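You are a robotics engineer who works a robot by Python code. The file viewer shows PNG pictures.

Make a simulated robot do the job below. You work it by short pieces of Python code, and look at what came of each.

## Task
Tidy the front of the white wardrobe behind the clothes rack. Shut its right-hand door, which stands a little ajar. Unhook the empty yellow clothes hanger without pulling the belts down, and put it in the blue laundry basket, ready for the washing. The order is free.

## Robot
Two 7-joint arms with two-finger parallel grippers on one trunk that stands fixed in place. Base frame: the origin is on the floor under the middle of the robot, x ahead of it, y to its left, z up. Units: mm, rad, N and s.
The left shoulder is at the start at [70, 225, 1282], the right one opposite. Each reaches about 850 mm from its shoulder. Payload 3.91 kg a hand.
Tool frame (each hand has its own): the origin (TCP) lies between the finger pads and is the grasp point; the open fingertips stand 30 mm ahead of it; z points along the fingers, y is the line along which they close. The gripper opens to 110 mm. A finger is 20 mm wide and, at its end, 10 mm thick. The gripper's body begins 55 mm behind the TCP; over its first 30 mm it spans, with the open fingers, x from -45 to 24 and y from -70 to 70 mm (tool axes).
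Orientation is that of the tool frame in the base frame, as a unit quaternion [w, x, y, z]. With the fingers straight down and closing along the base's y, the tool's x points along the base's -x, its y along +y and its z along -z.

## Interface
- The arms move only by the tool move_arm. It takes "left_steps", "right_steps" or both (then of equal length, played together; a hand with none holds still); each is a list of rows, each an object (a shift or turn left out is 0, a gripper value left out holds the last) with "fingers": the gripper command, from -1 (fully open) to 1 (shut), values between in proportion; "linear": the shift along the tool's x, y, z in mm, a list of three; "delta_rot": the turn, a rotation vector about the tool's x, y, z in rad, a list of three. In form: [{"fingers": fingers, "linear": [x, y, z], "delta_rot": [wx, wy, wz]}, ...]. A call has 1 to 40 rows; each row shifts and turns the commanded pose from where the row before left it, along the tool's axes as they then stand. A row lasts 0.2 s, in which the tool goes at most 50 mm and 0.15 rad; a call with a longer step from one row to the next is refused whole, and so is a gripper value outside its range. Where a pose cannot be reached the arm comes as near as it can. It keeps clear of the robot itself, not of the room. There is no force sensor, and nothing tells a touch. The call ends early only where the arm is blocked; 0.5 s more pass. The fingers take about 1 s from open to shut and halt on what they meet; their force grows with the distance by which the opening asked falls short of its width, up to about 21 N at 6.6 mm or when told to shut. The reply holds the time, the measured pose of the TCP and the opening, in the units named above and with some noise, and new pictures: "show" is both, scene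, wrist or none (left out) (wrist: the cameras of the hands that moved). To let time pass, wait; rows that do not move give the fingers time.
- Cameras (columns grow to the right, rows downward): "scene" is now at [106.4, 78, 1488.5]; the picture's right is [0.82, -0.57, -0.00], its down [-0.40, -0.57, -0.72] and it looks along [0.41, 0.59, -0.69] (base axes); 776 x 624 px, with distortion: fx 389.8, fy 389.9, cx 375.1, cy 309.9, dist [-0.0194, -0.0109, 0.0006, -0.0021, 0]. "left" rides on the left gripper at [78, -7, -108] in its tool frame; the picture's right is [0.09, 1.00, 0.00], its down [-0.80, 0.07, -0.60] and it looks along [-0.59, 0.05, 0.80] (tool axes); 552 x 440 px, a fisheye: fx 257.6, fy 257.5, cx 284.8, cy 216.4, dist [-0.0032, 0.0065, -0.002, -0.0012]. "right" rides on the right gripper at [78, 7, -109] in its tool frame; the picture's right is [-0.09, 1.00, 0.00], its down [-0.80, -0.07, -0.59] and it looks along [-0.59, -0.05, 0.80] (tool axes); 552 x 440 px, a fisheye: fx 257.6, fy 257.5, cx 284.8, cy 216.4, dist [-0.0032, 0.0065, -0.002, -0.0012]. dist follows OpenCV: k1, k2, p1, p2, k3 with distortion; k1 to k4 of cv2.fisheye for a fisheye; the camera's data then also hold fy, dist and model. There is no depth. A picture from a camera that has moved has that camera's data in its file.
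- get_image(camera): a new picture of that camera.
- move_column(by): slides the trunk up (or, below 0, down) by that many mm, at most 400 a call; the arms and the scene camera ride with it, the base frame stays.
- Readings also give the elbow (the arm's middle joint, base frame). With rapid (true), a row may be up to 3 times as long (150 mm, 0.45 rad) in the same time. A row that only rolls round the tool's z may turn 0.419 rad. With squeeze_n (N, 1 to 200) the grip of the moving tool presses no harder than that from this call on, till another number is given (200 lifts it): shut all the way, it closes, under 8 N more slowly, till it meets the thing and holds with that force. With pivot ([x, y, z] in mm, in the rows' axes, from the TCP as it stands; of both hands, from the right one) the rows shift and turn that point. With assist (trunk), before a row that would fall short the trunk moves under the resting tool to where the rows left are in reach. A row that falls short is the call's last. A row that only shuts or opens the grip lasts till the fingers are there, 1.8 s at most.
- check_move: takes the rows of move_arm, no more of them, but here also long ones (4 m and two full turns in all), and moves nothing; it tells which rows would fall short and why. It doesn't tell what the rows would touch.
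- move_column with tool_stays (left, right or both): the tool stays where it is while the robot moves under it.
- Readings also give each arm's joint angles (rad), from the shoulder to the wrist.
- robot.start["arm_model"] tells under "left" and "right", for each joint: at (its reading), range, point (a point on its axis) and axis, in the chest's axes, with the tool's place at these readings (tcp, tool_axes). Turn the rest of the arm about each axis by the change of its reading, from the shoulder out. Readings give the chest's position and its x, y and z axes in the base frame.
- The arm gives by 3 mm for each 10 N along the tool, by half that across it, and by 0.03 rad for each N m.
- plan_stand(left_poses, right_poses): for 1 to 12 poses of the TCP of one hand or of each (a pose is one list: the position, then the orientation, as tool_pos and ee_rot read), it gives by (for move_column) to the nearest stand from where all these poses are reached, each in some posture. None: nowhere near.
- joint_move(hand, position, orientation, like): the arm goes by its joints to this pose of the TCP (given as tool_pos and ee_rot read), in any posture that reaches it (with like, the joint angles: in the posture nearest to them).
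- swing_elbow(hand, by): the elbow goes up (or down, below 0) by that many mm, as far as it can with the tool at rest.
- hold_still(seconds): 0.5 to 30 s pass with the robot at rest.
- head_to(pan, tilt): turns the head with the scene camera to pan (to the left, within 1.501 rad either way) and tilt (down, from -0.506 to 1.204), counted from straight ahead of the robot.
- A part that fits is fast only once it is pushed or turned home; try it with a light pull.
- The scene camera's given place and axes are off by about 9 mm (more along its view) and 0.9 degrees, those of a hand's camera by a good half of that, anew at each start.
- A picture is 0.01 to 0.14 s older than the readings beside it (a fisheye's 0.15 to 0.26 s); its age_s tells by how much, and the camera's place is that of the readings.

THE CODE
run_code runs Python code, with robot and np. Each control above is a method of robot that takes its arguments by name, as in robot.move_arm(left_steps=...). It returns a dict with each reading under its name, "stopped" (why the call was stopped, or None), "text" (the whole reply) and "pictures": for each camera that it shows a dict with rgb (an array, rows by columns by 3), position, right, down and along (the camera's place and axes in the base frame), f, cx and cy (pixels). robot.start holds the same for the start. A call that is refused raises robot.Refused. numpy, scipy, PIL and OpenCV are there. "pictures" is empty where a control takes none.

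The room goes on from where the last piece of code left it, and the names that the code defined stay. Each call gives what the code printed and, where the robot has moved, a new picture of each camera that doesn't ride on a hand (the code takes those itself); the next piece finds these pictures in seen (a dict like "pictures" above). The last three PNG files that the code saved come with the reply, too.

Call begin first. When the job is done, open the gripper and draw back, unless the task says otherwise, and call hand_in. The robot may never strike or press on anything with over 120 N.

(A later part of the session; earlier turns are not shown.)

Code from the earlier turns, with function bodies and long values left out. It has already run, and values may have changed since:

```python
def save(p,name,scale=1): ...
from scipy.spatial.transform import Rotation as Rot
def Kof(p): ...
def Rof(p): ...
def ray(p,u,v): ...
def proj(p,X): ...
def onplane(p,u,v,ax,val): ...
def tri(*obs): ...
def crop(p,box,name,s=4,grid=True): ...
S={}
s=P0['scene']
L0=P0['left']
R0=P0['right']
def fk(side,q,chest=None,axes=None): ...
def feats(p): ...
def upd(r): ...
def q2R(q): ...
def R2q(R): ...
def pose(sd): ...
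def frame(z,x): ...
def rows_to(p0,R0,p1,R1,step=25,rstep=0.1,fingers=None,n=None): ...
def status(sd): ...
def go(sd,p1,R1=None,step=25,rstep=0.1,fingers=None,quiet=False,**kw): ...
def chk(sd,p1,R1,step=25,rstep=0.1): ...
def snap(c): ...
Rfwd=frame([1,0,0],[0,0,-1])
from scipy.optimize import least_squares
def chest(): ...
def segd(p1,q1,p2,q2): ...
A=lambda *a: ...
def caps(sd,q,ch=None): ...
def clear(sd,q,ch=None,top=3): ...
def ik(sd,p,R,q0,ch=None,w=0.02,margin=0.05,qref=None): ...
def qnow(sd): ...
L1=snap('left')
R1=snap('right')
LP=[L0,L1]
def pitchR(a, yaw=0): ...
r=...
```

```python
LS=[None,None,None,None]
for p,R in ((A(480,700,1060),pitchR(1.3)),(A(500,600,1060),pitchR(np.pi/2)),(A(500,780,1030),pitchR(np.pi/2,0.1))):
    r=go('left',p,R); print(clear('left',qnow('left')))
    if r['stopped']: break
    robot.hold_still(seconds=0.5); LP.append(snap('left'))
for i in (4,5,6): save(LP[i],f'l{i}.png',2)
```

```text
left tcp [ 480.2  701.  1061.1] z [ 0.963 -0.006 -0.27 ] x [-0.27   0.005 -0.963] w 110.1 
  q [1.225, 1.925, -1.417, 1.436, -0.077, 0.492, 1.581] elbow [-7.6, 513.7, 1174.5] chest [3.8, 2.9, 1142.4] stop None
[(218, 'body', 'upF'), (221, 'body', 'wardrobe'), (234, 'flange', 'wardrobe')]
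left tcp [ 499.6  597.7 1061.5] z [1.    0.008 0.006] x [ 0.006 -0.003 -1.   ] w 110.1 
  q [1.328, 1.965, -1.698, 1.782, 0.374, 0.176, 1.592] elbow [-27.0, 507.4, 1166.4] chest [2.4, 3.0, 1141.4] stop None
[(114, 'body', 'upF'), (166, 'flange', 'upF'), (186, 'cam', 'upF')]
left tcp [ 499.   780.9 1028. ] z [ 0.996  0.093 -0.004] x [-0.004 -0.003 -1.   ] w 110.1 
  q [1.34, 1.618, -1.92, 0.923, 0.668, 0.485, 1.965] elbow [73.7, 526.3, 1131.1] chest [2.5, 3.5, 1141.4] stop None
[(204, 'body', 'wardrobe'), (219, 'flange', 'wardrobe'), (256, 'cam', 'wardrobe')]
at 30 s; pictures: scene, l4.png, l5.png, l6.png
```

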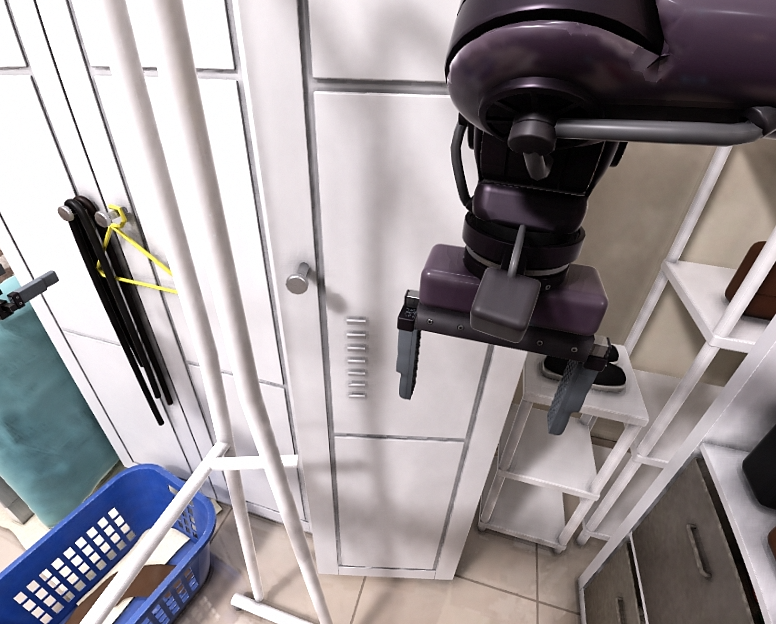

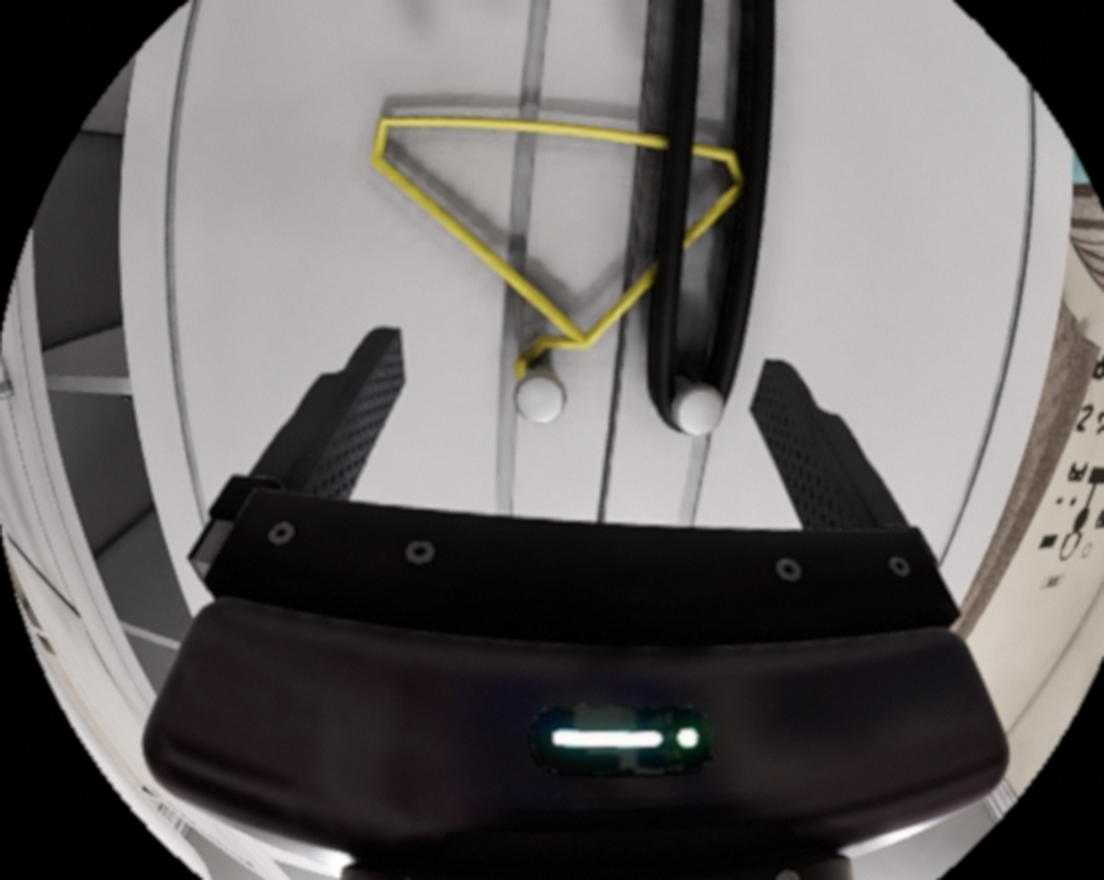

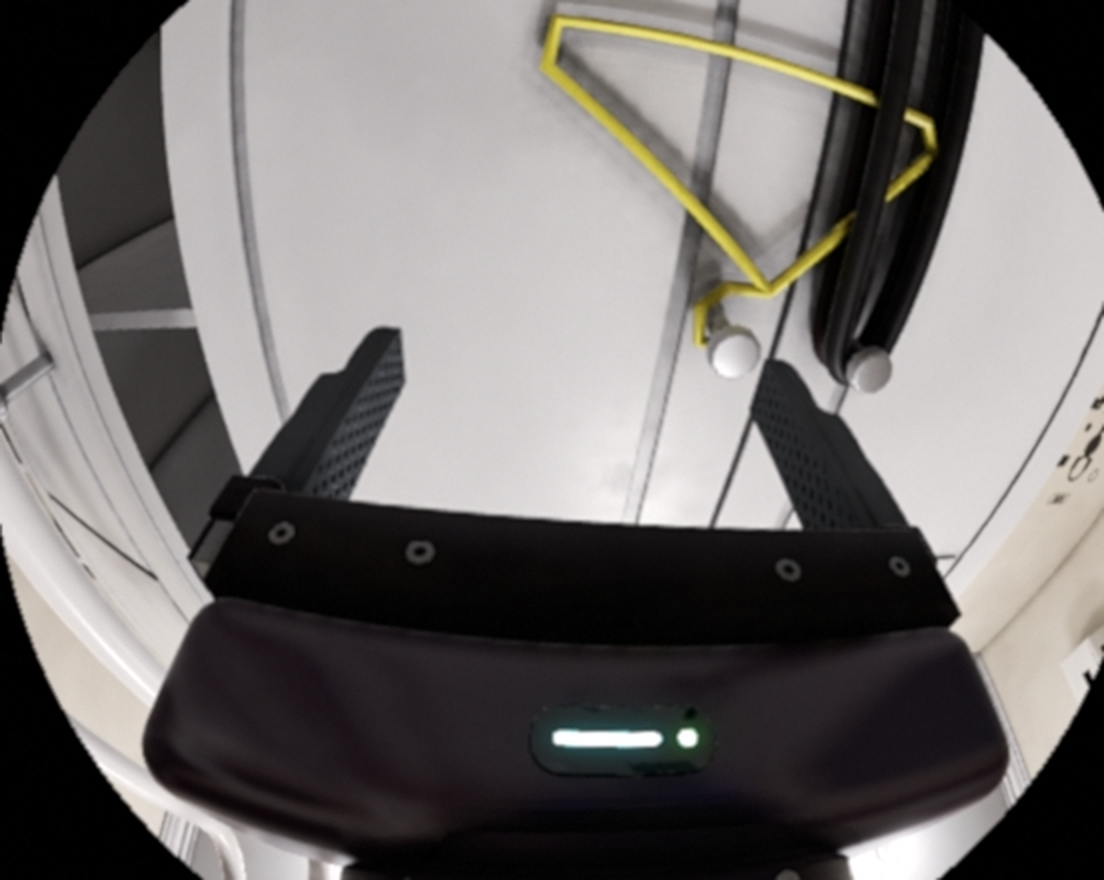

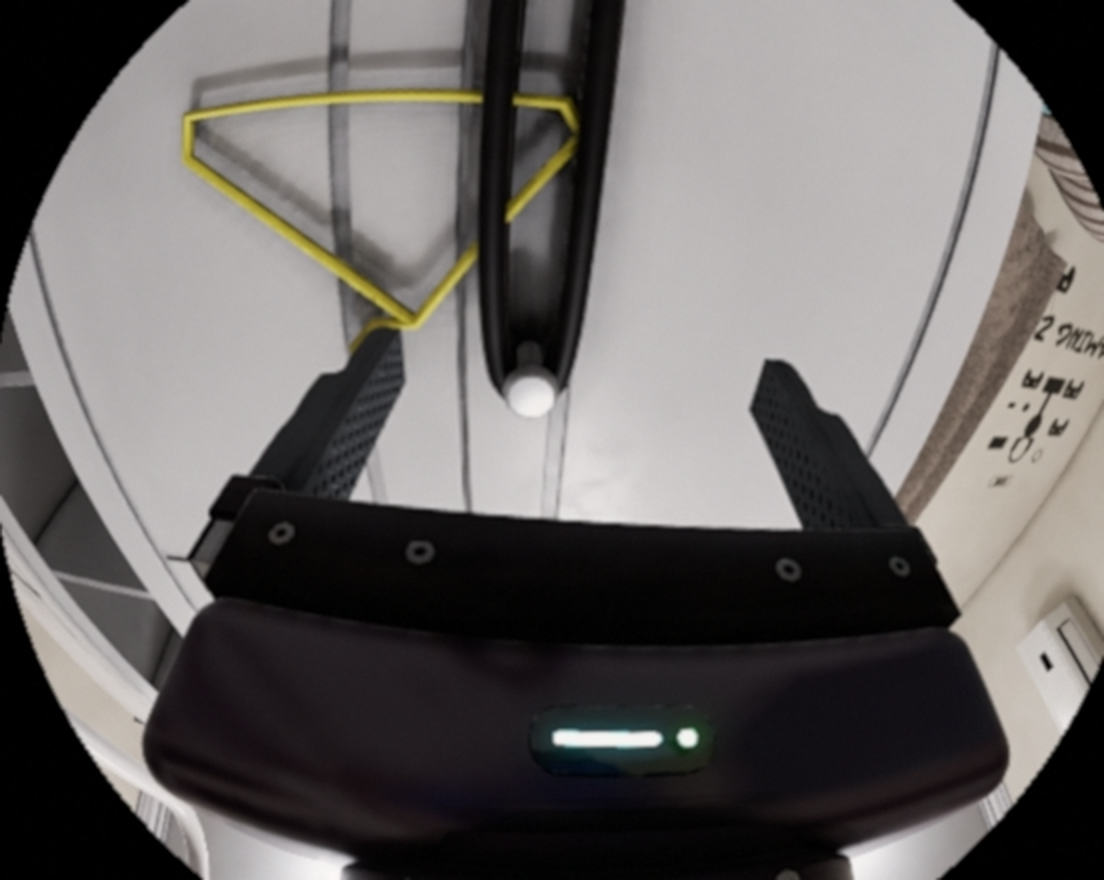

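```python
Rg=frame([1,0,0],[0,-0.8,-0.6])
for p,R in ((A(520,700,1000),frame([1,0,0],[0,0.85,-0.5])),(A(520,640,1000),Rfwd),(A(530,640,1000),Rg)):
    r=go('left',p,R); print(clear('left',qnow('left')))
    if r['stopped']: break
    robot.hold_still(seconds=0.5); LP.append(snap('left'))
for i in (7,8,9): save(LP[i],f'l{i}.png',2)
```

```text
left tcp [522.1 701.7 999.4] z [ 1.     0.002 -0.001] x [-0.002  0.863 -0.506] w 110.1 
  q [1.197, 1.662, -1.817, 1.196, 0.679, 0.38, 0.794] elbow [59.2, 523.6, 1137.0] chest [3.8, 3.7, 1141.7] stop None
[(186, 'body', 'wardrobe'), (196, 'flange', 'wardrobe'), (232, 'body', 'upF')]
left tcp [ 519.3  638.5 1003. ] z [1.    0.004 0.003] x [ 0.003  0.001 -1.   ] w 110.1 
  q [1.368, 1.784, -1.906, 1.506, 0.557, 0.26, 1.646] elbow [24.8, 523.5, 1144.1] chest [3.6, 3.5, 1141.5] stop None
[(152, 'body', 'upF'), (189, 'body', 'wardrobe'), (199, 'flange', 'wardrobe')]
left tcp [531.1 641.5 999.6] z [ 1.    -0.004 -0.004] x [-0.006 -0.798 -0.602] w 110.1 
  q [1.449, 1.747, -1.965, 1.461, 0.531, 0.276, 2.571] elbow [35.1, 520.8, 1137.6] chest [3.8, 3.6, 1141.5] stop None
[(153, 'cam', 'upF'), (176, 'body', 'wardrobe'), (184, 'body', 'upF')]
at 39 s; pictures: scene, l7.png, l8.png, l9.png
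```

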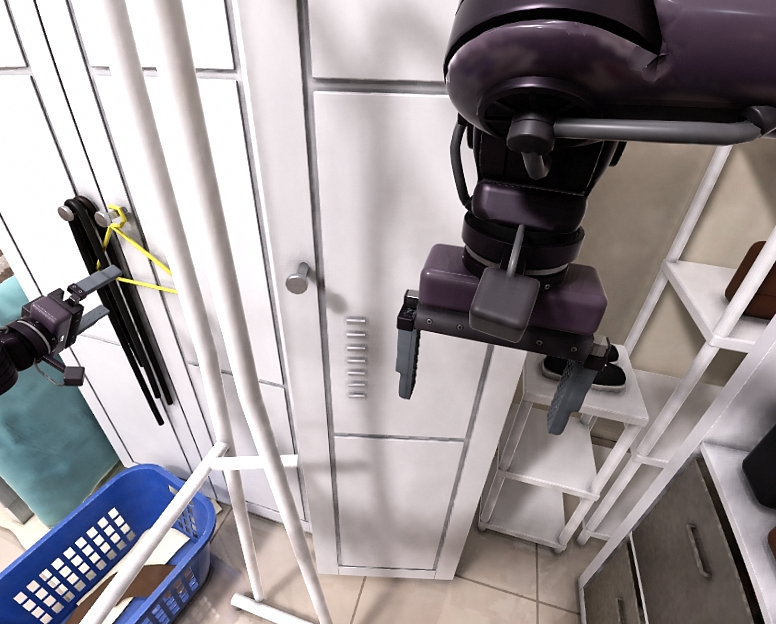

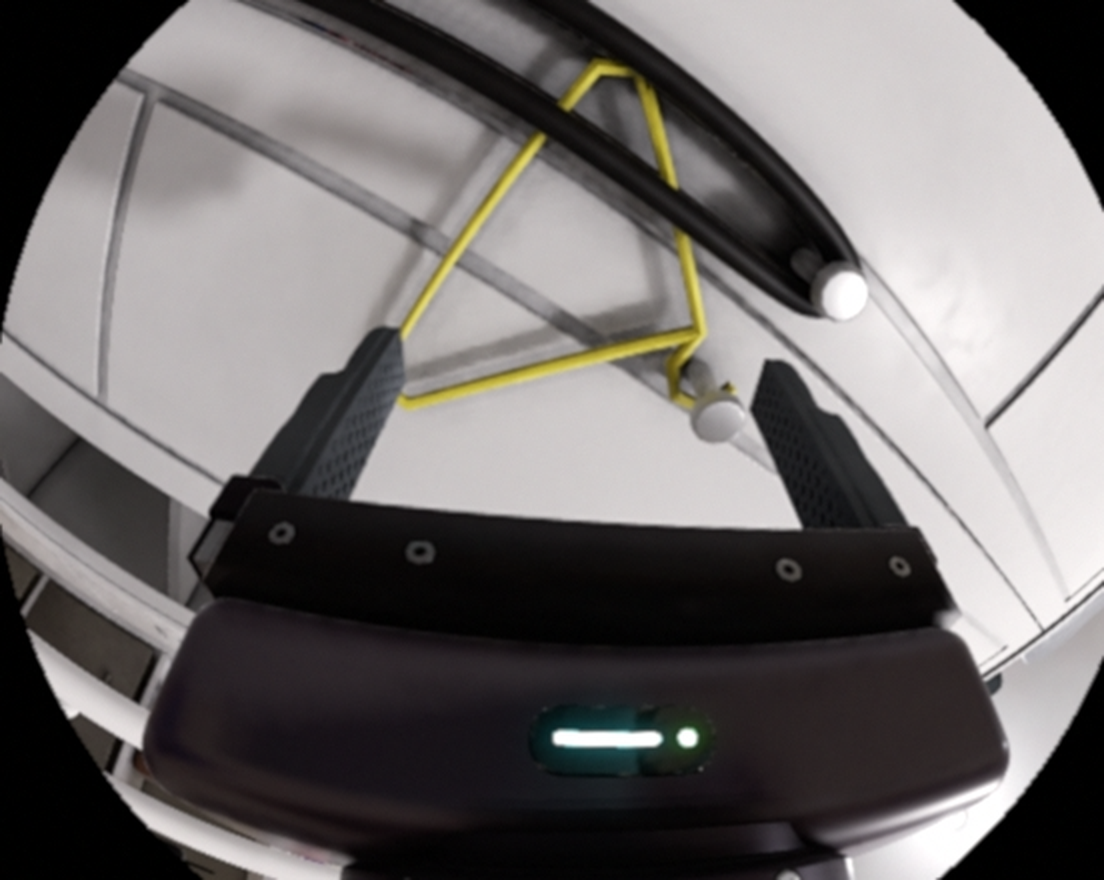

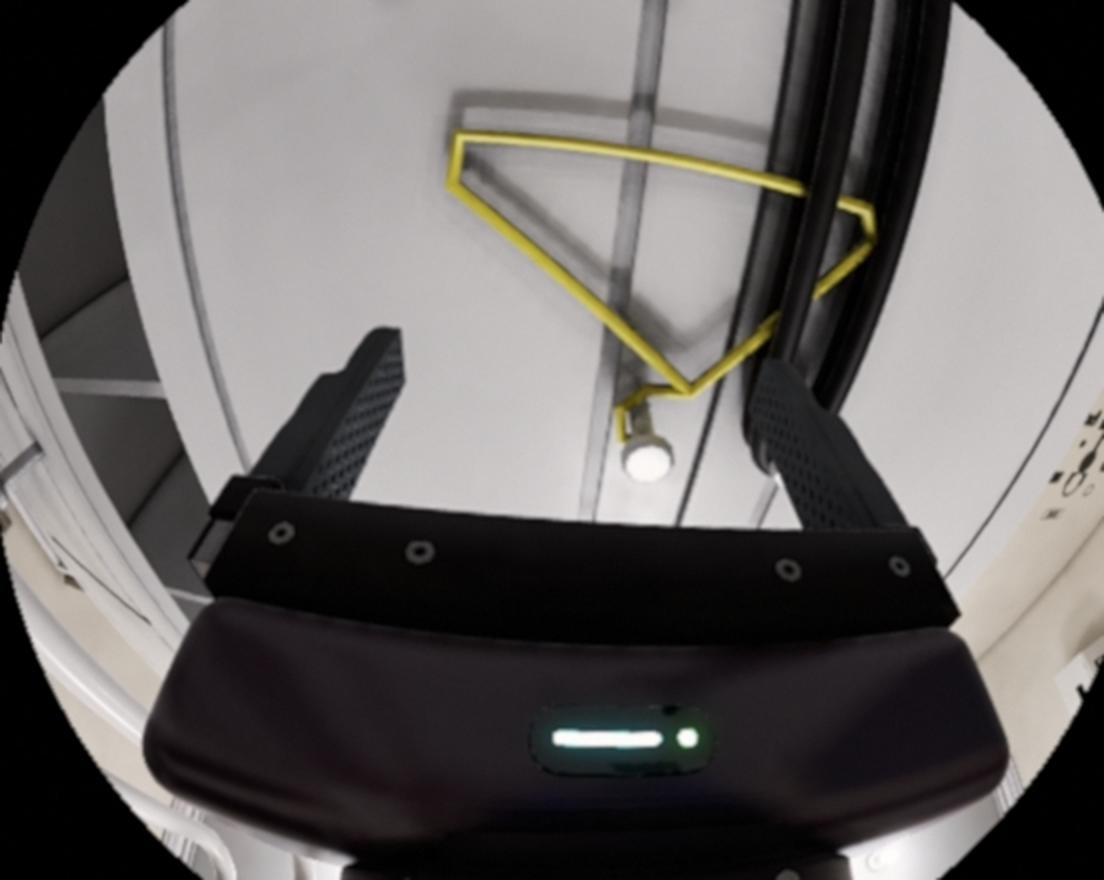

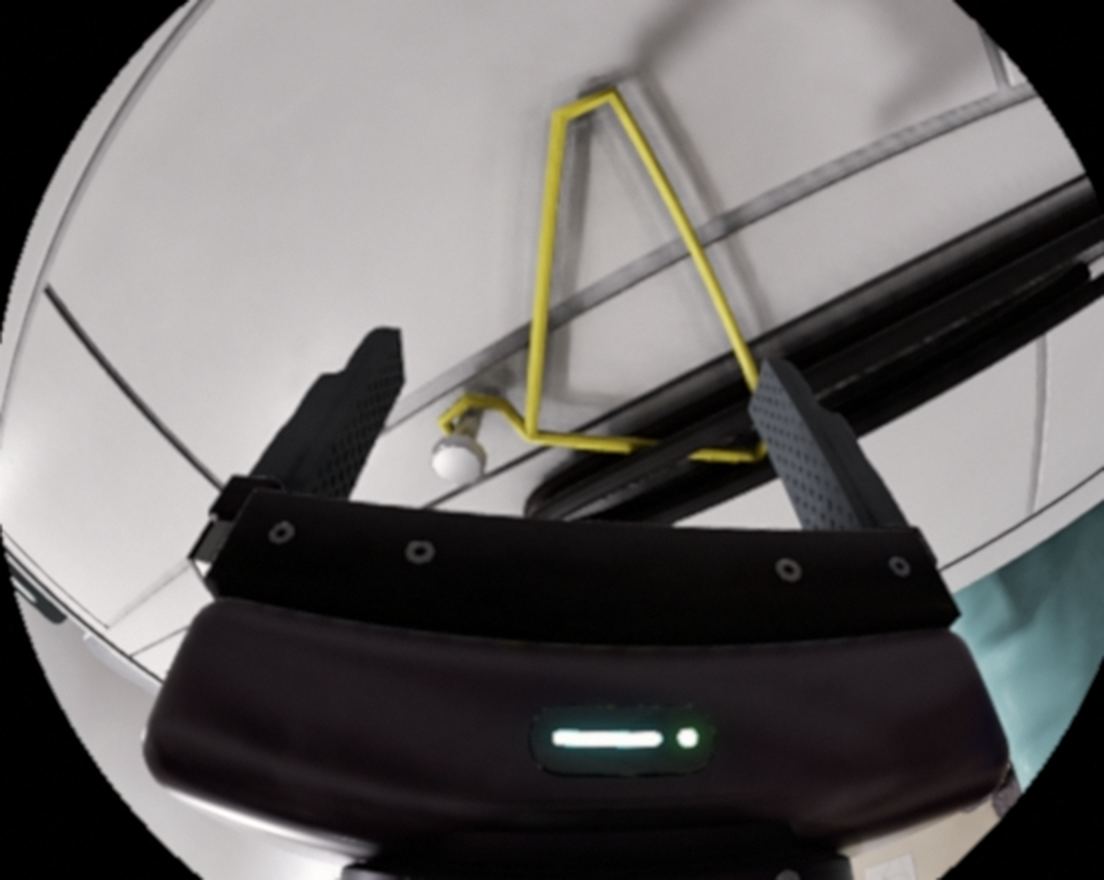

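```python
IM={f'l{i}':LP[i] for i in range(len(LP))}; IM.update({'s':s,**S}); IM['r0']=R0; IM['r1']=R1
OB=[]
def add(im,sc,**pts):
    for k,(u,v) in pts.items(): OB.append((im,k,(u+.5)/sc-.5,(v+.5)/sc-.5))
add('l4',2,RB=(384,122),RT=(378,161),AP=(587,343),LB=(731,157),LT=(740,184),K1=(541,400),K2=(699,411))
add('l5',2,RB=(557,21),RT=(548,66),AP=(769,291),LB=(928,122),LT=(933,152),K1=(735,355),K2=(873,372))
add('l6',2,RB=(189,118),RT=(189,161),AP=(416,323),LB=(567,104),LT=(578,135),K2=(531,398))
add('l7',2,RT=(407,404),AP=(701,333),LB=(599,66),LT=(640,73),K1=(719,421),K2=(842,296),G1=(152,95),G2=(103,402))
add('l8',2,RB=(459,136),RT=(453,184),AP=(691,392),LB=(866,208),LT=(873,240),K1=(649,463))
add('l9',2,RB=(613,95),RT=(559,116),AP=(531,436),K1=(458,463),G3=(45,287),G1=(1003,95))
add('l3',1.6,RB=(390,251),RT=(385,274),AP=(521,398),LB=(600,277),G1=(485,96),G2=(275,93))
add('l2',1.6,G1=(475,304),CE=(168,212),F1=(427,71),RTT=(257,200))
add('l1',1.6,G1=(549,379),G2=(388,371),CE=(267,273),F1=(470,156),F2=(334,150),RTT=(372,268))
add('l0',1.6,G1=(536,331),G2=(400,323),RB=(505,407),CE=(304,233),F1=(469,148),F2=(345,143),RTT=(390,228))
add('s',1,K1=(407,187.7),K2=(384,173.5),RB=(442.5,264.5),RT=(444.5,256),LT=(388,217),DK=(542.5,320),CE=(472,442),F1=(375,493),F2=(449,599),RTT=(421,400),DH=(551,608))
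add('s',2,G1=(838,624),G2=(968,741),G3=(1146,216),D1=(1298,320),D2=(1022,873),D3=(1270,1037))
add('b',1,K1=(193.7,547.5),K2=(165.3,534.3),LT=(173,586)); add('b',1.5,G3=(513,672),D1=(601,738))
add('c',1,K1=(656.5,532.5),LT=(623.5,557))
add('g',1.8,K1=(535,440),K2=(488,424),RB=(625,577),G3=(793,243),G1=(596,686),G2=(744,769),DK=(821,602),D1=(922,268),D2=(818,891),D3=(1089,993),RTT=(628,850))
add('h',1.5,K1=(842,729),K2=(797,701),RB=(932,903),RT=(936,882))
add('i',1,K1=(101,219),K2=(64,214),G3=(240,77),G2=(286,386),DK=(295.5,285),D1=(309,86),D2=(333,434),D3=(467,440),DH=(453,579),DF=(319,575),RTT=(221,447),F1=(233,600))
add('a',1.5,G3=(143,290),G2=(296,687),DK=(289,580),D1=(262,326),D2=(381,741),D3=(563,703),DH=(584,873),DF=(397,926),RTT=(214,816))
add('f',1.5,G2=(303,289),DK=(262,147),D2=(396,340),D3=(568,303),DH=(585,456),DF=(437,489),RTT=(252,394))
add('d',1.5,D3=(196,698),DH=(347,793))
add('r0',1.6,DK=(711,341),CE=(621,190),F1=(614,123),F2=(494,124),DH=(438,198),D2=(597,243),D3=(459,284),RB=(797,331))
def camof(k): return 'left' if k[0]=='l' else ('right' if k[0]=='r' else 'scene')
CAL={c:np.zeros(6) for c in ('left','right','scene')}
def corr(p,c,x=None,e=None):
    x=CAL[c] if x is None else x
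    if e is not None: x=x+e
    R=Rof(p); R2=R@Rot.from_rotvec(x[3:]).as_matrix(); q=dict(p); q['position']=np.array(p['position'])+R@x[:3]
    q['right'],q['down'],q['along']=R2.T; return q
def BA(verbose=True):
    names=sorted({o[1] for o in OB if sum(1 for z in OB if z[1]==o[1])>1}); ims=sorted({o[0] for o in OB}); cams=['left','right','scene']
    X0=np.array([tri(*[(corr(IM[o[0]],camof(o[0])),o[2],o[3]) for o in OB if o[1]==n])[0] for n in names])
    by={k:[o for o in OB if o[0]==k and o[1] in names] for k in ims}
    def un(x): return x[:18].reshape(3,6),x[18:18+6*len(ims)].reshape(-1,6),x[18+6*len(ims):].reshape(-1,3)
    sc=np.array([1,1,1,.001,.001,.001])
    def f(x,show=False):
        C,E,X=un(x);res=[]
        for j,k in enumerate(ims):
            if not by[k]: continue
            p=corr(IM[k],camof(k),C[cams.index(camof(k))]*sc,E[j]*sc)
            d=proj(p,X[[names.index(o[1]) for o in by[k]]])-np.array([o[2:] for o in by[k]]); res.append(d.ravel()/0.7)
            if show: print(k,'rms',np.sqrt((d**2).mean()).round(2),[(o[1],np.round(np.linalg.norm(dd),1)) for o,dd in zip(by[k],d) if np.linalg.norm(dd)>1.8])
        res+= [(C[:2]/[3,3,3,6,6,6]).ravel(),C[2]/[6,6,8,10,10,10],(E/[.5,.5,.5,1.5,1.5,1.5]).ravel()]
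        return np.concatenate(res)
    x0=np.r_[np.array([CAL[c]/sc for c in cams]).ravel(),np.zeros(6*len(ims)),X0.ravel()]
    so=least_squares(f,x0,loss='soft_l1',max_nfev=30); C,E,X=un(so.x)
    if verbose: f(so.x,True)
    for i,c in enumerate(cams): CAL[c]=C[i]*sc
    cov=np.linalg.inv(so.jac.T@so.jac); sd=un(np.sqrt(np.diag(cov)))
    print(C,sd[0])
    for n,x,e in zip(names,X,sd[2]): print(n,x.round(1),e.round(1))
    return dict(zip(names,X))
PT=BA()
```

```text
a rms 0.5 []
b rms 0.62 []
c rms 0.22 []
d rms 0.23 []
f rms 0.97 [('DF', np.float64(2.7))]
g rms 0.75 [('G2', np.float64(2.0))]
h rms 0.46 []
i rms 0.84 [('G3', np.float64(2.7))]
l0 rms 0.72 []
l1 rms 0.55 []
l2 rms 0.86 [('G1', np.float64(1.9))]
l3 rms 0.67 []
l4 rms 0.27 []
l5 rms 0.34 []
l6 rms 0.5 []
l7 rms 0.6 []
l8 rms 0.31 []
l9 rms 0.88 [('G3', np.float64(2.2))]
r0 rms 0.48 []
s rms 1.04 [('CE', np.float64(2.3)), ('G1', np.float64(1.9)), ('G2', np.float64(2.1)), ('G3', np.float64(2.5)), ('D1', np.float64(3.4))]
[[ -3.754  -0.289   0.507  -0.5    -7.205   0.046]
 [ -0.176  -0.29    2.913  -5.35   -1.18    4.751]
 [  3.837   0.871 -13.376   0.67   10.894 -16.166]] [[0.951 1.147 0.94  2.671 2.275 2.599]
 [2.32  2.123 2.681 3.428 3.466 4.131]
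 [1.82  1.516 0.948 1.708 2.07  1.19 ]]
AP [ 660.   708.9 1073.7] [1.7 0.8 0.8]
CE [467.9 249.9 805.4] [1.6 1.5 2.9]
D1 [ 592.1  240.8 1330.9] [3.4 1.9 1.4]
D2 [587.5 235.  733.3] [6.3 3.  9.8]
D3 [656.5 -15.7 729.6] [7.1 1.3 9.5]
DF [600.6 321.4 -16. ] [ 33.3  22.6 105.2]
DH [672.9 -77.3  82.8] [12.6  2.8 30.9]
DK [ 537.6  253.2 1100.3] [3.8 2.4 3.3]
F1 [446.1 519.7  32.5] [ 3.5  3.3 11.6]
F2 [448.4 120.4  37.1] [ 3.9  2.3 13.7]
G1 [681.5 660.6 718.3] [2.8 1.3 2.7]
G2 [682.6 393.2 718.9] [1.7 1.2 1.8]
G3 [ 683.8  393.4 1330.8] [1.8 1.4 1.1]
K1 [ 627.1  684.8 1100.9] [1.3 0.7 0.7]
K2 [ 627.2  774.6 1100.5] [1.4 0.8 0.8]
LB [659.7 784.6 950.4] [2.  0.9 0.8]
LT [657.5 791.9 966.3] [1.7 1.  0.8]
RB [662.7 577.1 942.8] [1.4 0.7 0.8]
RT [663.3 574.4 967.3] [1.4 0.8 0.7]
RTT [457.1 384.3 798.7] [1.4 1.1 2. ]
at 39 s; pictures: none, as the robot has not moved
```

```python
p=corr(LP[9],'left'); T,R=pose('left')
for pt in ((10,-55,30),(-10,-55,30),(10,55,30),(-10,55,30),(10,-65,30)):
    print(pt,proj(p,T+R@A(*pt))*2+.5, proj(LP[9],T+R@A(*pt))*2+.5)
crop(LP[9],(150,150,280,260),'c1.png',8)
crop(LP[7],(310,130,440,240),'c2.png',8)
crop(S['h'],(520,445,630,610),'c3.png',7)
```

```text
(10, -55, 30) [[402.826 333.981]] [[388.315 334.049]]
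(-10, -55, 30) [[408.128 389.957]] [[394.161 389.615]]
(10, 55, 30) [[758.928 361.52 ]] [[743.628 360.762]]
(-10, 55, 30) [[743.012 413.974]] [[728.288 413.343]]
(10, -65, 30) [[372.322 332.981]] [[358.373 333.118]]
at 39 s; pictures: c1.png, c2.png, c3.png
```

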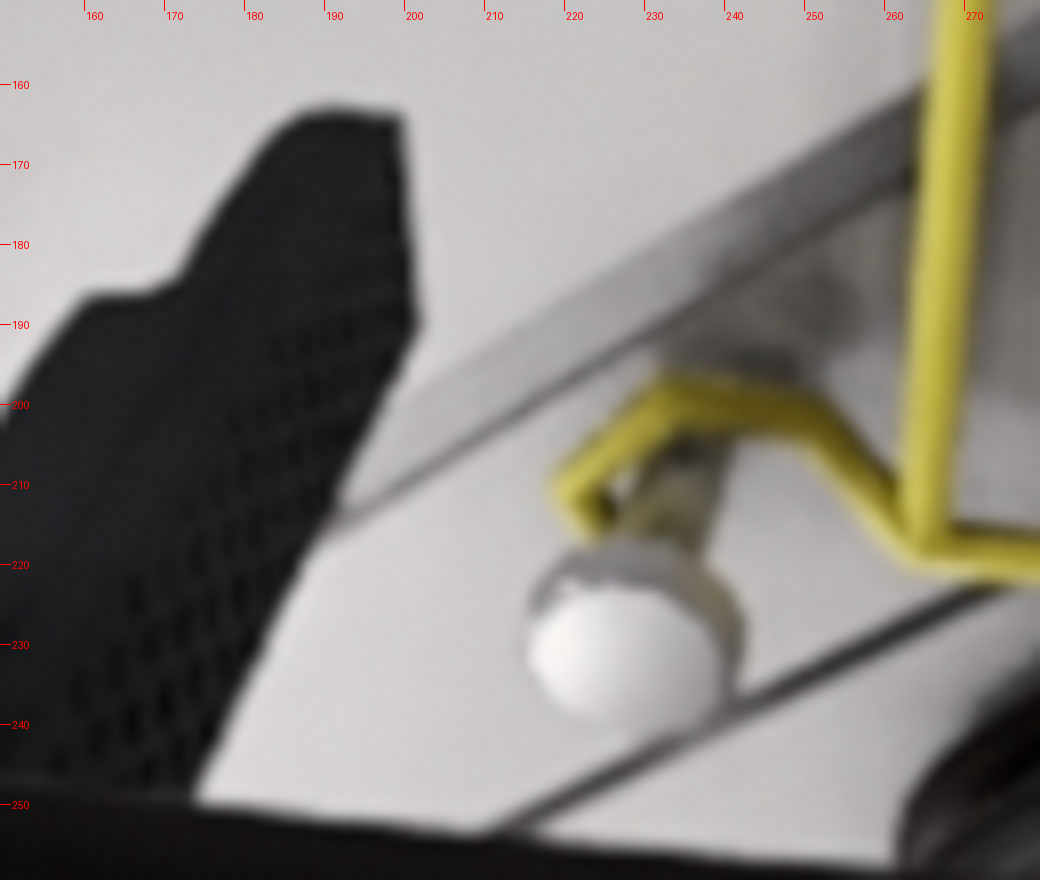

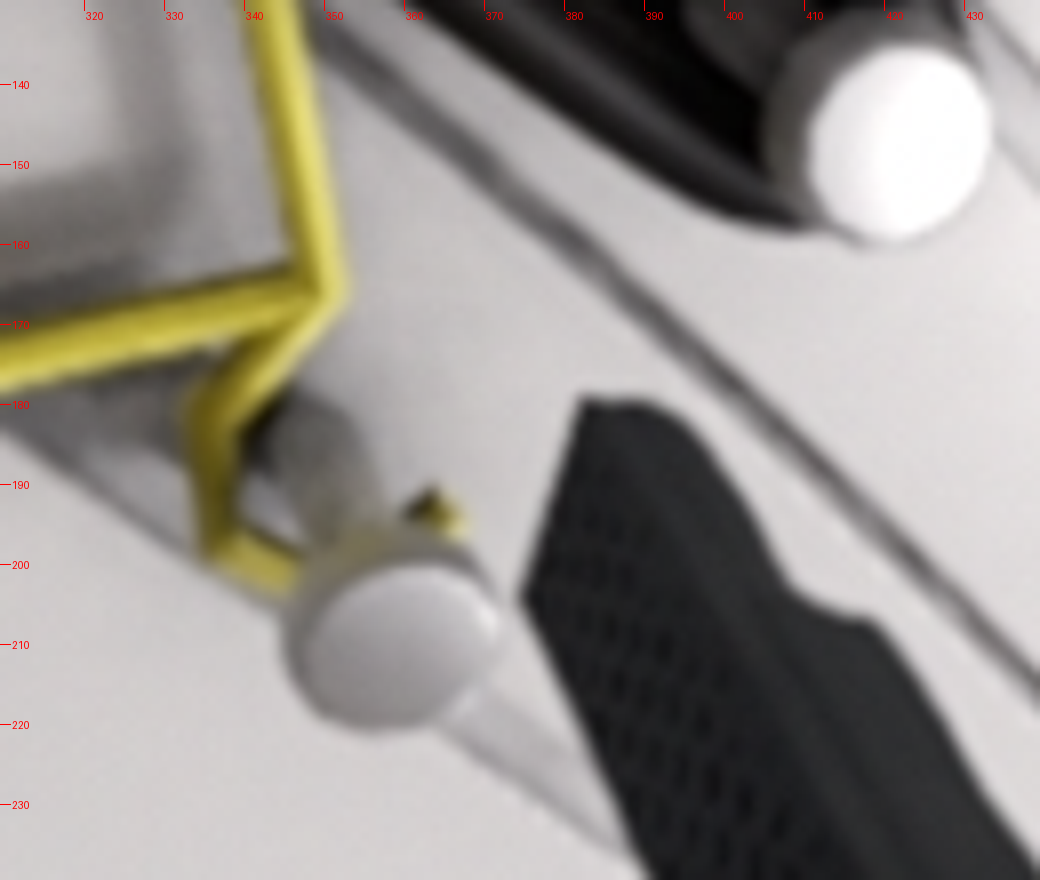

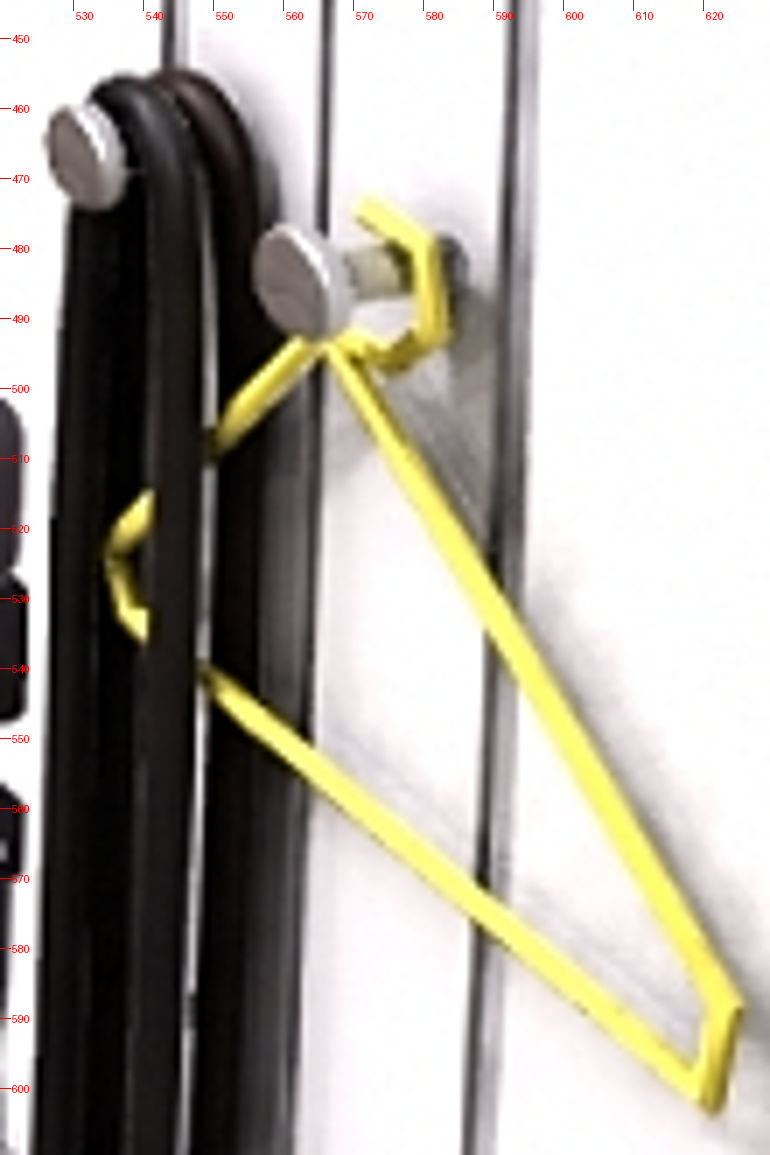

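```python
C=lambda k: corr(IM[k],camof(k))
print('tip',tri((C('h'),571.5,474),(C('l7'),364,194),(C('c'),669,521.5),(C('b'),204.5,532)))
print('top-right',tri((C('h'),580.5,480),(C('l7'),337,198),(C('l9'),221,210.5),(C('c'),678.5,530)))
print('bot-right',tri((C('h'),581.5,492.5),(C('l7'),336,181),(C('l9'),233,199.5),(C('c'),679,542.5)))
print('bottom',tri((C('h'),575,496),(C('l9'),250,202.5),(C('c'),669.5,544.5)))
print('stem base',onplane(C('h'),582.5,482,1,685),onplane(C('c'),682,531,1,685),onplane(C('b'),216,535,1,685),onplane(C('l7'),348,184.5,1,685),onplane(C('l7'),348,184.5,2,1100.7))
# fingertip corners, in tool frame, assuming y=+-55
p=corr(LP[9],'left'); T,R=pose('left')
for uv,y in (((199.6,163.7),-55),((202,190),-55),((382,179.5),55),((374.5,204),55)):
    o,d=ray(p,*uv); o=R.T@(o-T); d=R.T@d; print(o+d*(y-o[1])/d[1])
# belts
for v in (505,530,560,600): print(v, 'front strand',onplane(C('h'),544.5-(v-505)*0.04,v,1,757),'rear',onplane(C('h'),553-(v-505)*0.04,v,1,757))
print(onplane(C('l4'),681/2,140/2,0,645),onplane(C('l6'),500/2,100/2,0,645),onplane(C('l5'),890/2,108/2,0,645),onplane(C('l8'),822/2,195/2,0,645))
```

```text
tip (array([ 658.515,  694.145, 1112.694]), [1.0, 2.3, 0.2, 1.6])
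top-right (array([ 662.71 ,  672.73 , 1105.236]), [4.9, 13.9, 5.8, 4.2])
bot-right (array([ 668.084,  676.595, 1084.784]), [1.0, 8.1, 9.3, 2.3])
bottom (array([ 656.909,  682.677, 1074.986]), [1.3, 1.4, 1.9])
stem base [ 677.016  685.    1099.703] [ 678.984  685.    1098.249] [ 677.127  685.    1100.699] [ 677.726  685.    1097.545] [ 683.408  683.336 1100.7  ]
[ 13.192 -55.     27.536]
[ -4.89  -55.     27.376]
[12.643 55.    26.495]
[-5.443 55.    26.479]
505 front strand [ 650.581  757.    1024.014] rear [ 672.313  757.    1020.943]
530 front strand [650.017 757.    971.086] rear [671.803 757.    967.55 ]
560 front strand [649.605 757.    906.966] rear [671.477 757.    902.852]
600 front strand [649.597 757.    820.071] rear [671.628 757.    815.136]
[645.    750.69  949.346] [645.    751.713 950.9  ] [645.    748.363 952.829] [645.    749.071 947.001]
at 39 s; pictures: none, as the robot has not moved
```

```python
def dirR(pit,yaw,xx): return frame(A(np.cos(pit)*np.cos(yaw),np.cos(pit)*np.sin(yaw),-np.sin(pit)),xx)
Rd=dirR(0.35,0.25,[0,-1,0])
r=upd(robot.hold_still(seconds=0.5))
status('right')
p0,R0_=pose('right')
rows=rows_to(p0,R0_,A(500,80,1200),Rd)
print(len(rows)); print(robot.check_move(right_steps=rows)['text'])
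# own simulation of the same path
q=qnow('right'); rv=Rot.from_matrix(R0_.T@Rd).as_rotvec()
for t in np.linspace(0.1,1,10):
    q,e1,e2=ik('right',p0+(A(500,80,1200)-p0)*t,R0_@Rot.from_rotvec(rv*t).as_matrix(),q,margin=0.0)
    print(round(t,1),q,round(e1),caps('right',q)[1][3],clear('right',q,top=2))
```

```text
right tcp [ 376.5    5.6 1151.4] z [-0.002 -0.002 -1.   ] x [-1.     0.     0.002] w 110.0 
  q [2.552, 0.202, -1.785, 1.7, -1.464, 0.948, 3.011] elbow [237.7, -265.5, 1384.8] chest [3.7, 3.6, 1141.5] stop None
21
every row is in reach
0.1 [ 2.614  0.107 -1.836  1.652 -1.458  0.899  2.852] 0 [ 226.016 -236.374 1398.763] [(167, 'body', 'upN'), (169, 'upper', 'cabinet')]
0.2 [ 2.668  0.046 -1.862  1.646 -1.433  0.829  2.731] 0 [ 212.386 -218.135 1406.79 ] [(158, 'body', 'upN'), (169, 'upper', 'cabinet')]
0.3 [ 2.714  0.004 -1.878  1.659 -1.395  0.741  2.63 ] 0 [ 200.261 -205.551 1412.393] [(152, 'body', 'upN'), (169, 'upper', 'cabinet')]
0.4 [ 2.752 -0.022 -1.889  1.69  -1.347  0.638  2.54 ] 0 [ 189.756 -197.809 1416.574] [(150, 'body', 'upN'), (169, 'upper', 'cabinet')]
0.5 [ 2.785 -0.035 -1.9    1.733 -1.292  0.522  2.455] 0 [ 180.882 -194.038 1419.888] [(149, 'body', 'upN'), (169, 'upper', 'cabinet')]
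0.6 [ 2.811 -0.037 -1.916  1.784 -1.229  0.393  2.369] 0 [ 173.678 -193.471 1422.586] [(151, 'body', 'upN'), (169, 'upper', 'cabinet')]
0.7 [ 2.832 -0.031 -1.938  1.84  -1.158  0.254  2.275] 0 [ 168.272 -195.522 1424.73 ] [(153, 'body', 'upN'), (169, 'upper', 'cabinet')]
0.8 [ 2.846 -0.018 -1.971  1.895 -1.077  0.105  2.167] 0 [ 164.895 -199.838 1426.273] [(157, 'body', 'upN'), (169, 'upper', 'cabinet')]
0.9 [ 2.853  0.003 -2.016  1.945 -0.979 -0.049  2.035] 0 [ 163.831 -206.34  1427.094] [(161, 'body', 'upN'), (169, 'upper', 'cabinet')]
1.0 [ 2.852  0.03  -2.075  1.985 -0.853 -0.202  1.868] 0 [ 165.237 -215.136 1427.029] [(162, 'body', 'upN'), (169, 'upper', 'cabinet')]
at 40 s; pictures: scene
```

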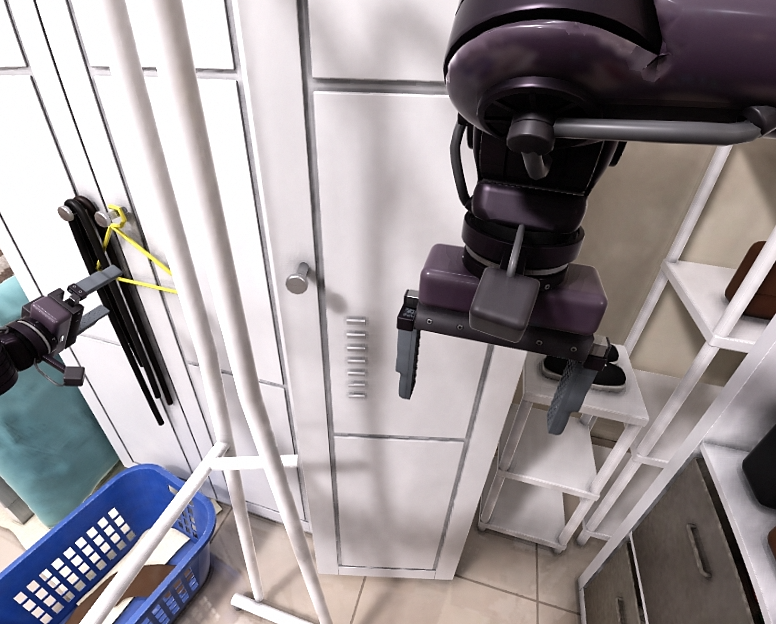

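```python
r=upd(robot.move_arm(right_steps=rows[:11])); status('right'); print(clear('right',qnow('right')))
IM['r2']=snap('right')
if not r['stopped']:
    r=go('right',A(500,80,1200),Rd,fingers=1.0); print(clear('right',qnow('right')))
r=upd(robot.hold_still(seconds=0.6)); IM['r3']=snap('right')
save(IM['r2'],'r2.png',2);save(IM['r3'],'r3.png',2)
```

```text
right tcp [ 440.    42.3 1176.9] z [ 0.626 -0.138 -0.768] x [-0.57  -0.752 -0.33 ] w 110.0 
  q [2.833, -0.028, -1.925, 1.777, -1.239, 0.518, 2.459] elbow [169.9, -197.5, 1426.4] chest [3.3, 3.9, 1141.3] stop None
[(156, 'body', 'upN'), (169, 'upper', 'cabinet'), (184, 'flange', 'upN')]
right tcp [ 501.    78.8 1199.4] z [ 0.91   0.237 -0.34 ] x [ 0.222 -0.972 -0.082] w 0.0 
  q [2.67, 0.134, -1.915, 1.979, -1.042, -0.298, 1.765] elbow [213.0, -246.4, 1408.7] chest [3.7, 3.6, 1141.4] stop None
[(166, 'body', 'upN'), (169, 'upper', 'cabinet'), (177, 'flange', 'upN')]
at 46 s; pictures: scene, r2.png, r3.png
```

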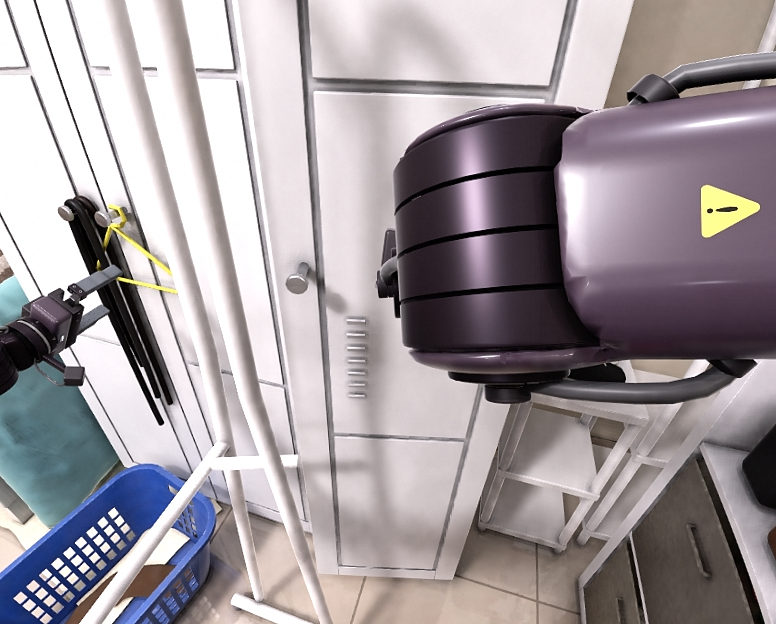

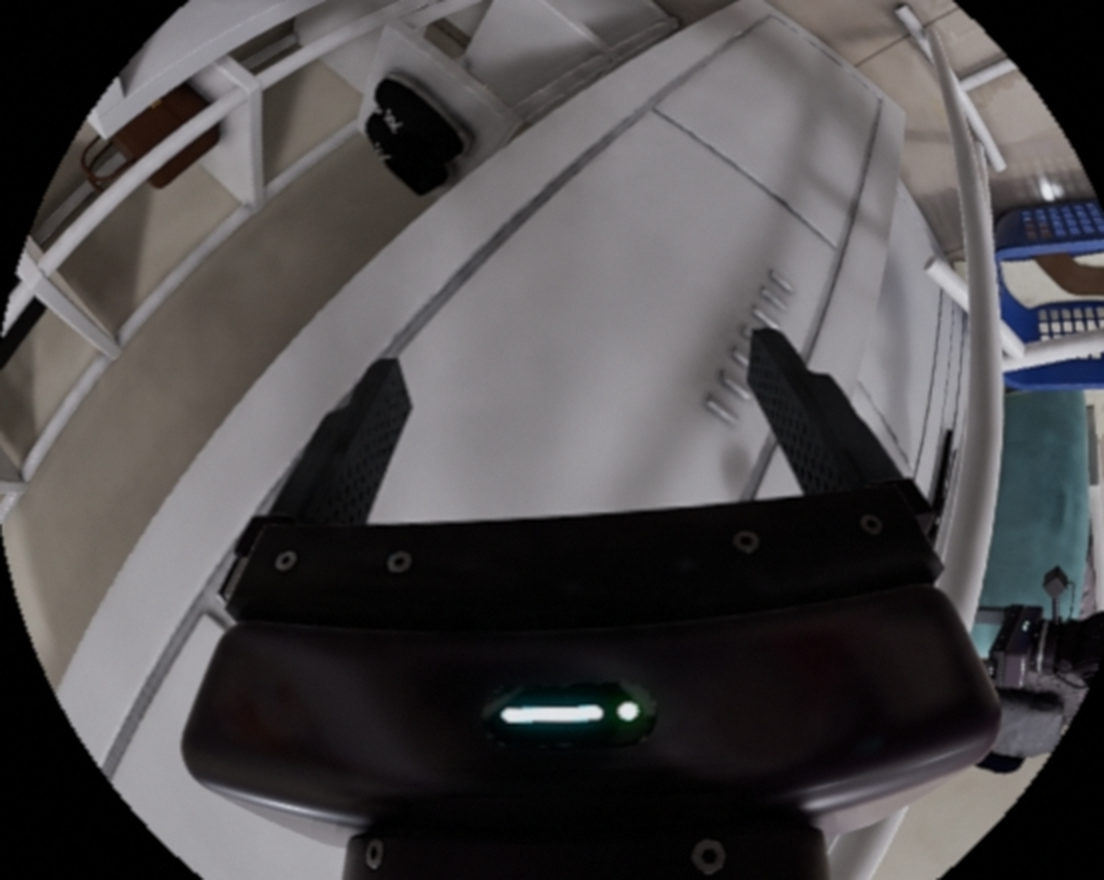

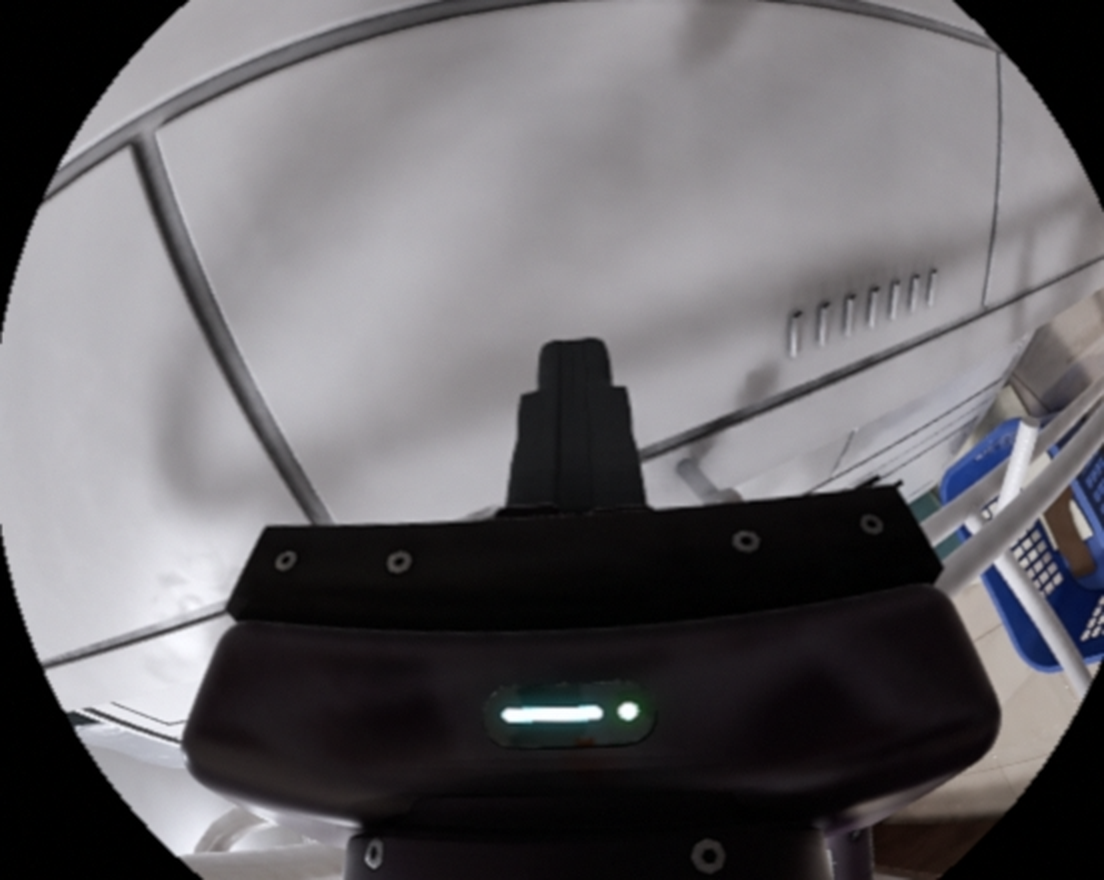

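```python
IM['j']=seen['scene']
r=go('right',A(560,150,1200),Rd,step=15); print(clear('right',qnow('right')))
IM['r4']=snap('right')
if not r['stopped']:
    r=go('right',A(628,152,1200),Rd,step=4); print(clear('right',qnow('right')))
r=upd(robot.hold_still(seconds=0.6)); IM['r5']=snap('right'); IM['k']=snap('scene')
save(IM['r4'],'r4.png',2);save(IM['r5'],'r5.png',2); crop(IM['k'],(180,20,420,320),'c1.png',4)
```

```text
right tcp [ 558.3  152.  1198.7] z [ 0.909  0.237 -0.342] x [ 0.222 -0.971 -0.084] w 0.0 
  q [2.55, -0.101, -1.96, 1.604, -0.969, -0.272, 1.648] elbow [242.5, -176.6, 1383.5] chest [3.8, 4.1, 1141.5] stop None
[(93, 'body', 'upN'), (102, 'flange', 'upN'), (125, 'body', 'wardrobe')]
right tcp [ 628.9  150.5 1199.9] z [ 0.912  0.226 -0.341] x [ 0.211 -0.974 -0.081] w 0.0 
  q [2.459, -0.145, -2.077, 1.381, -0.831, -0.223, 1.501] elbow [263.8, -163.9, 1363.4] chest [3.7, 4.0, 1141.4] stop None
[(55, 'body', 'wardrobe'), (81, 'flange', 'wardrobe'), (98, 'cam', 'wardrobe')]
at 53 s; pictures: scene, r4.png, r5.png, c1.png
```

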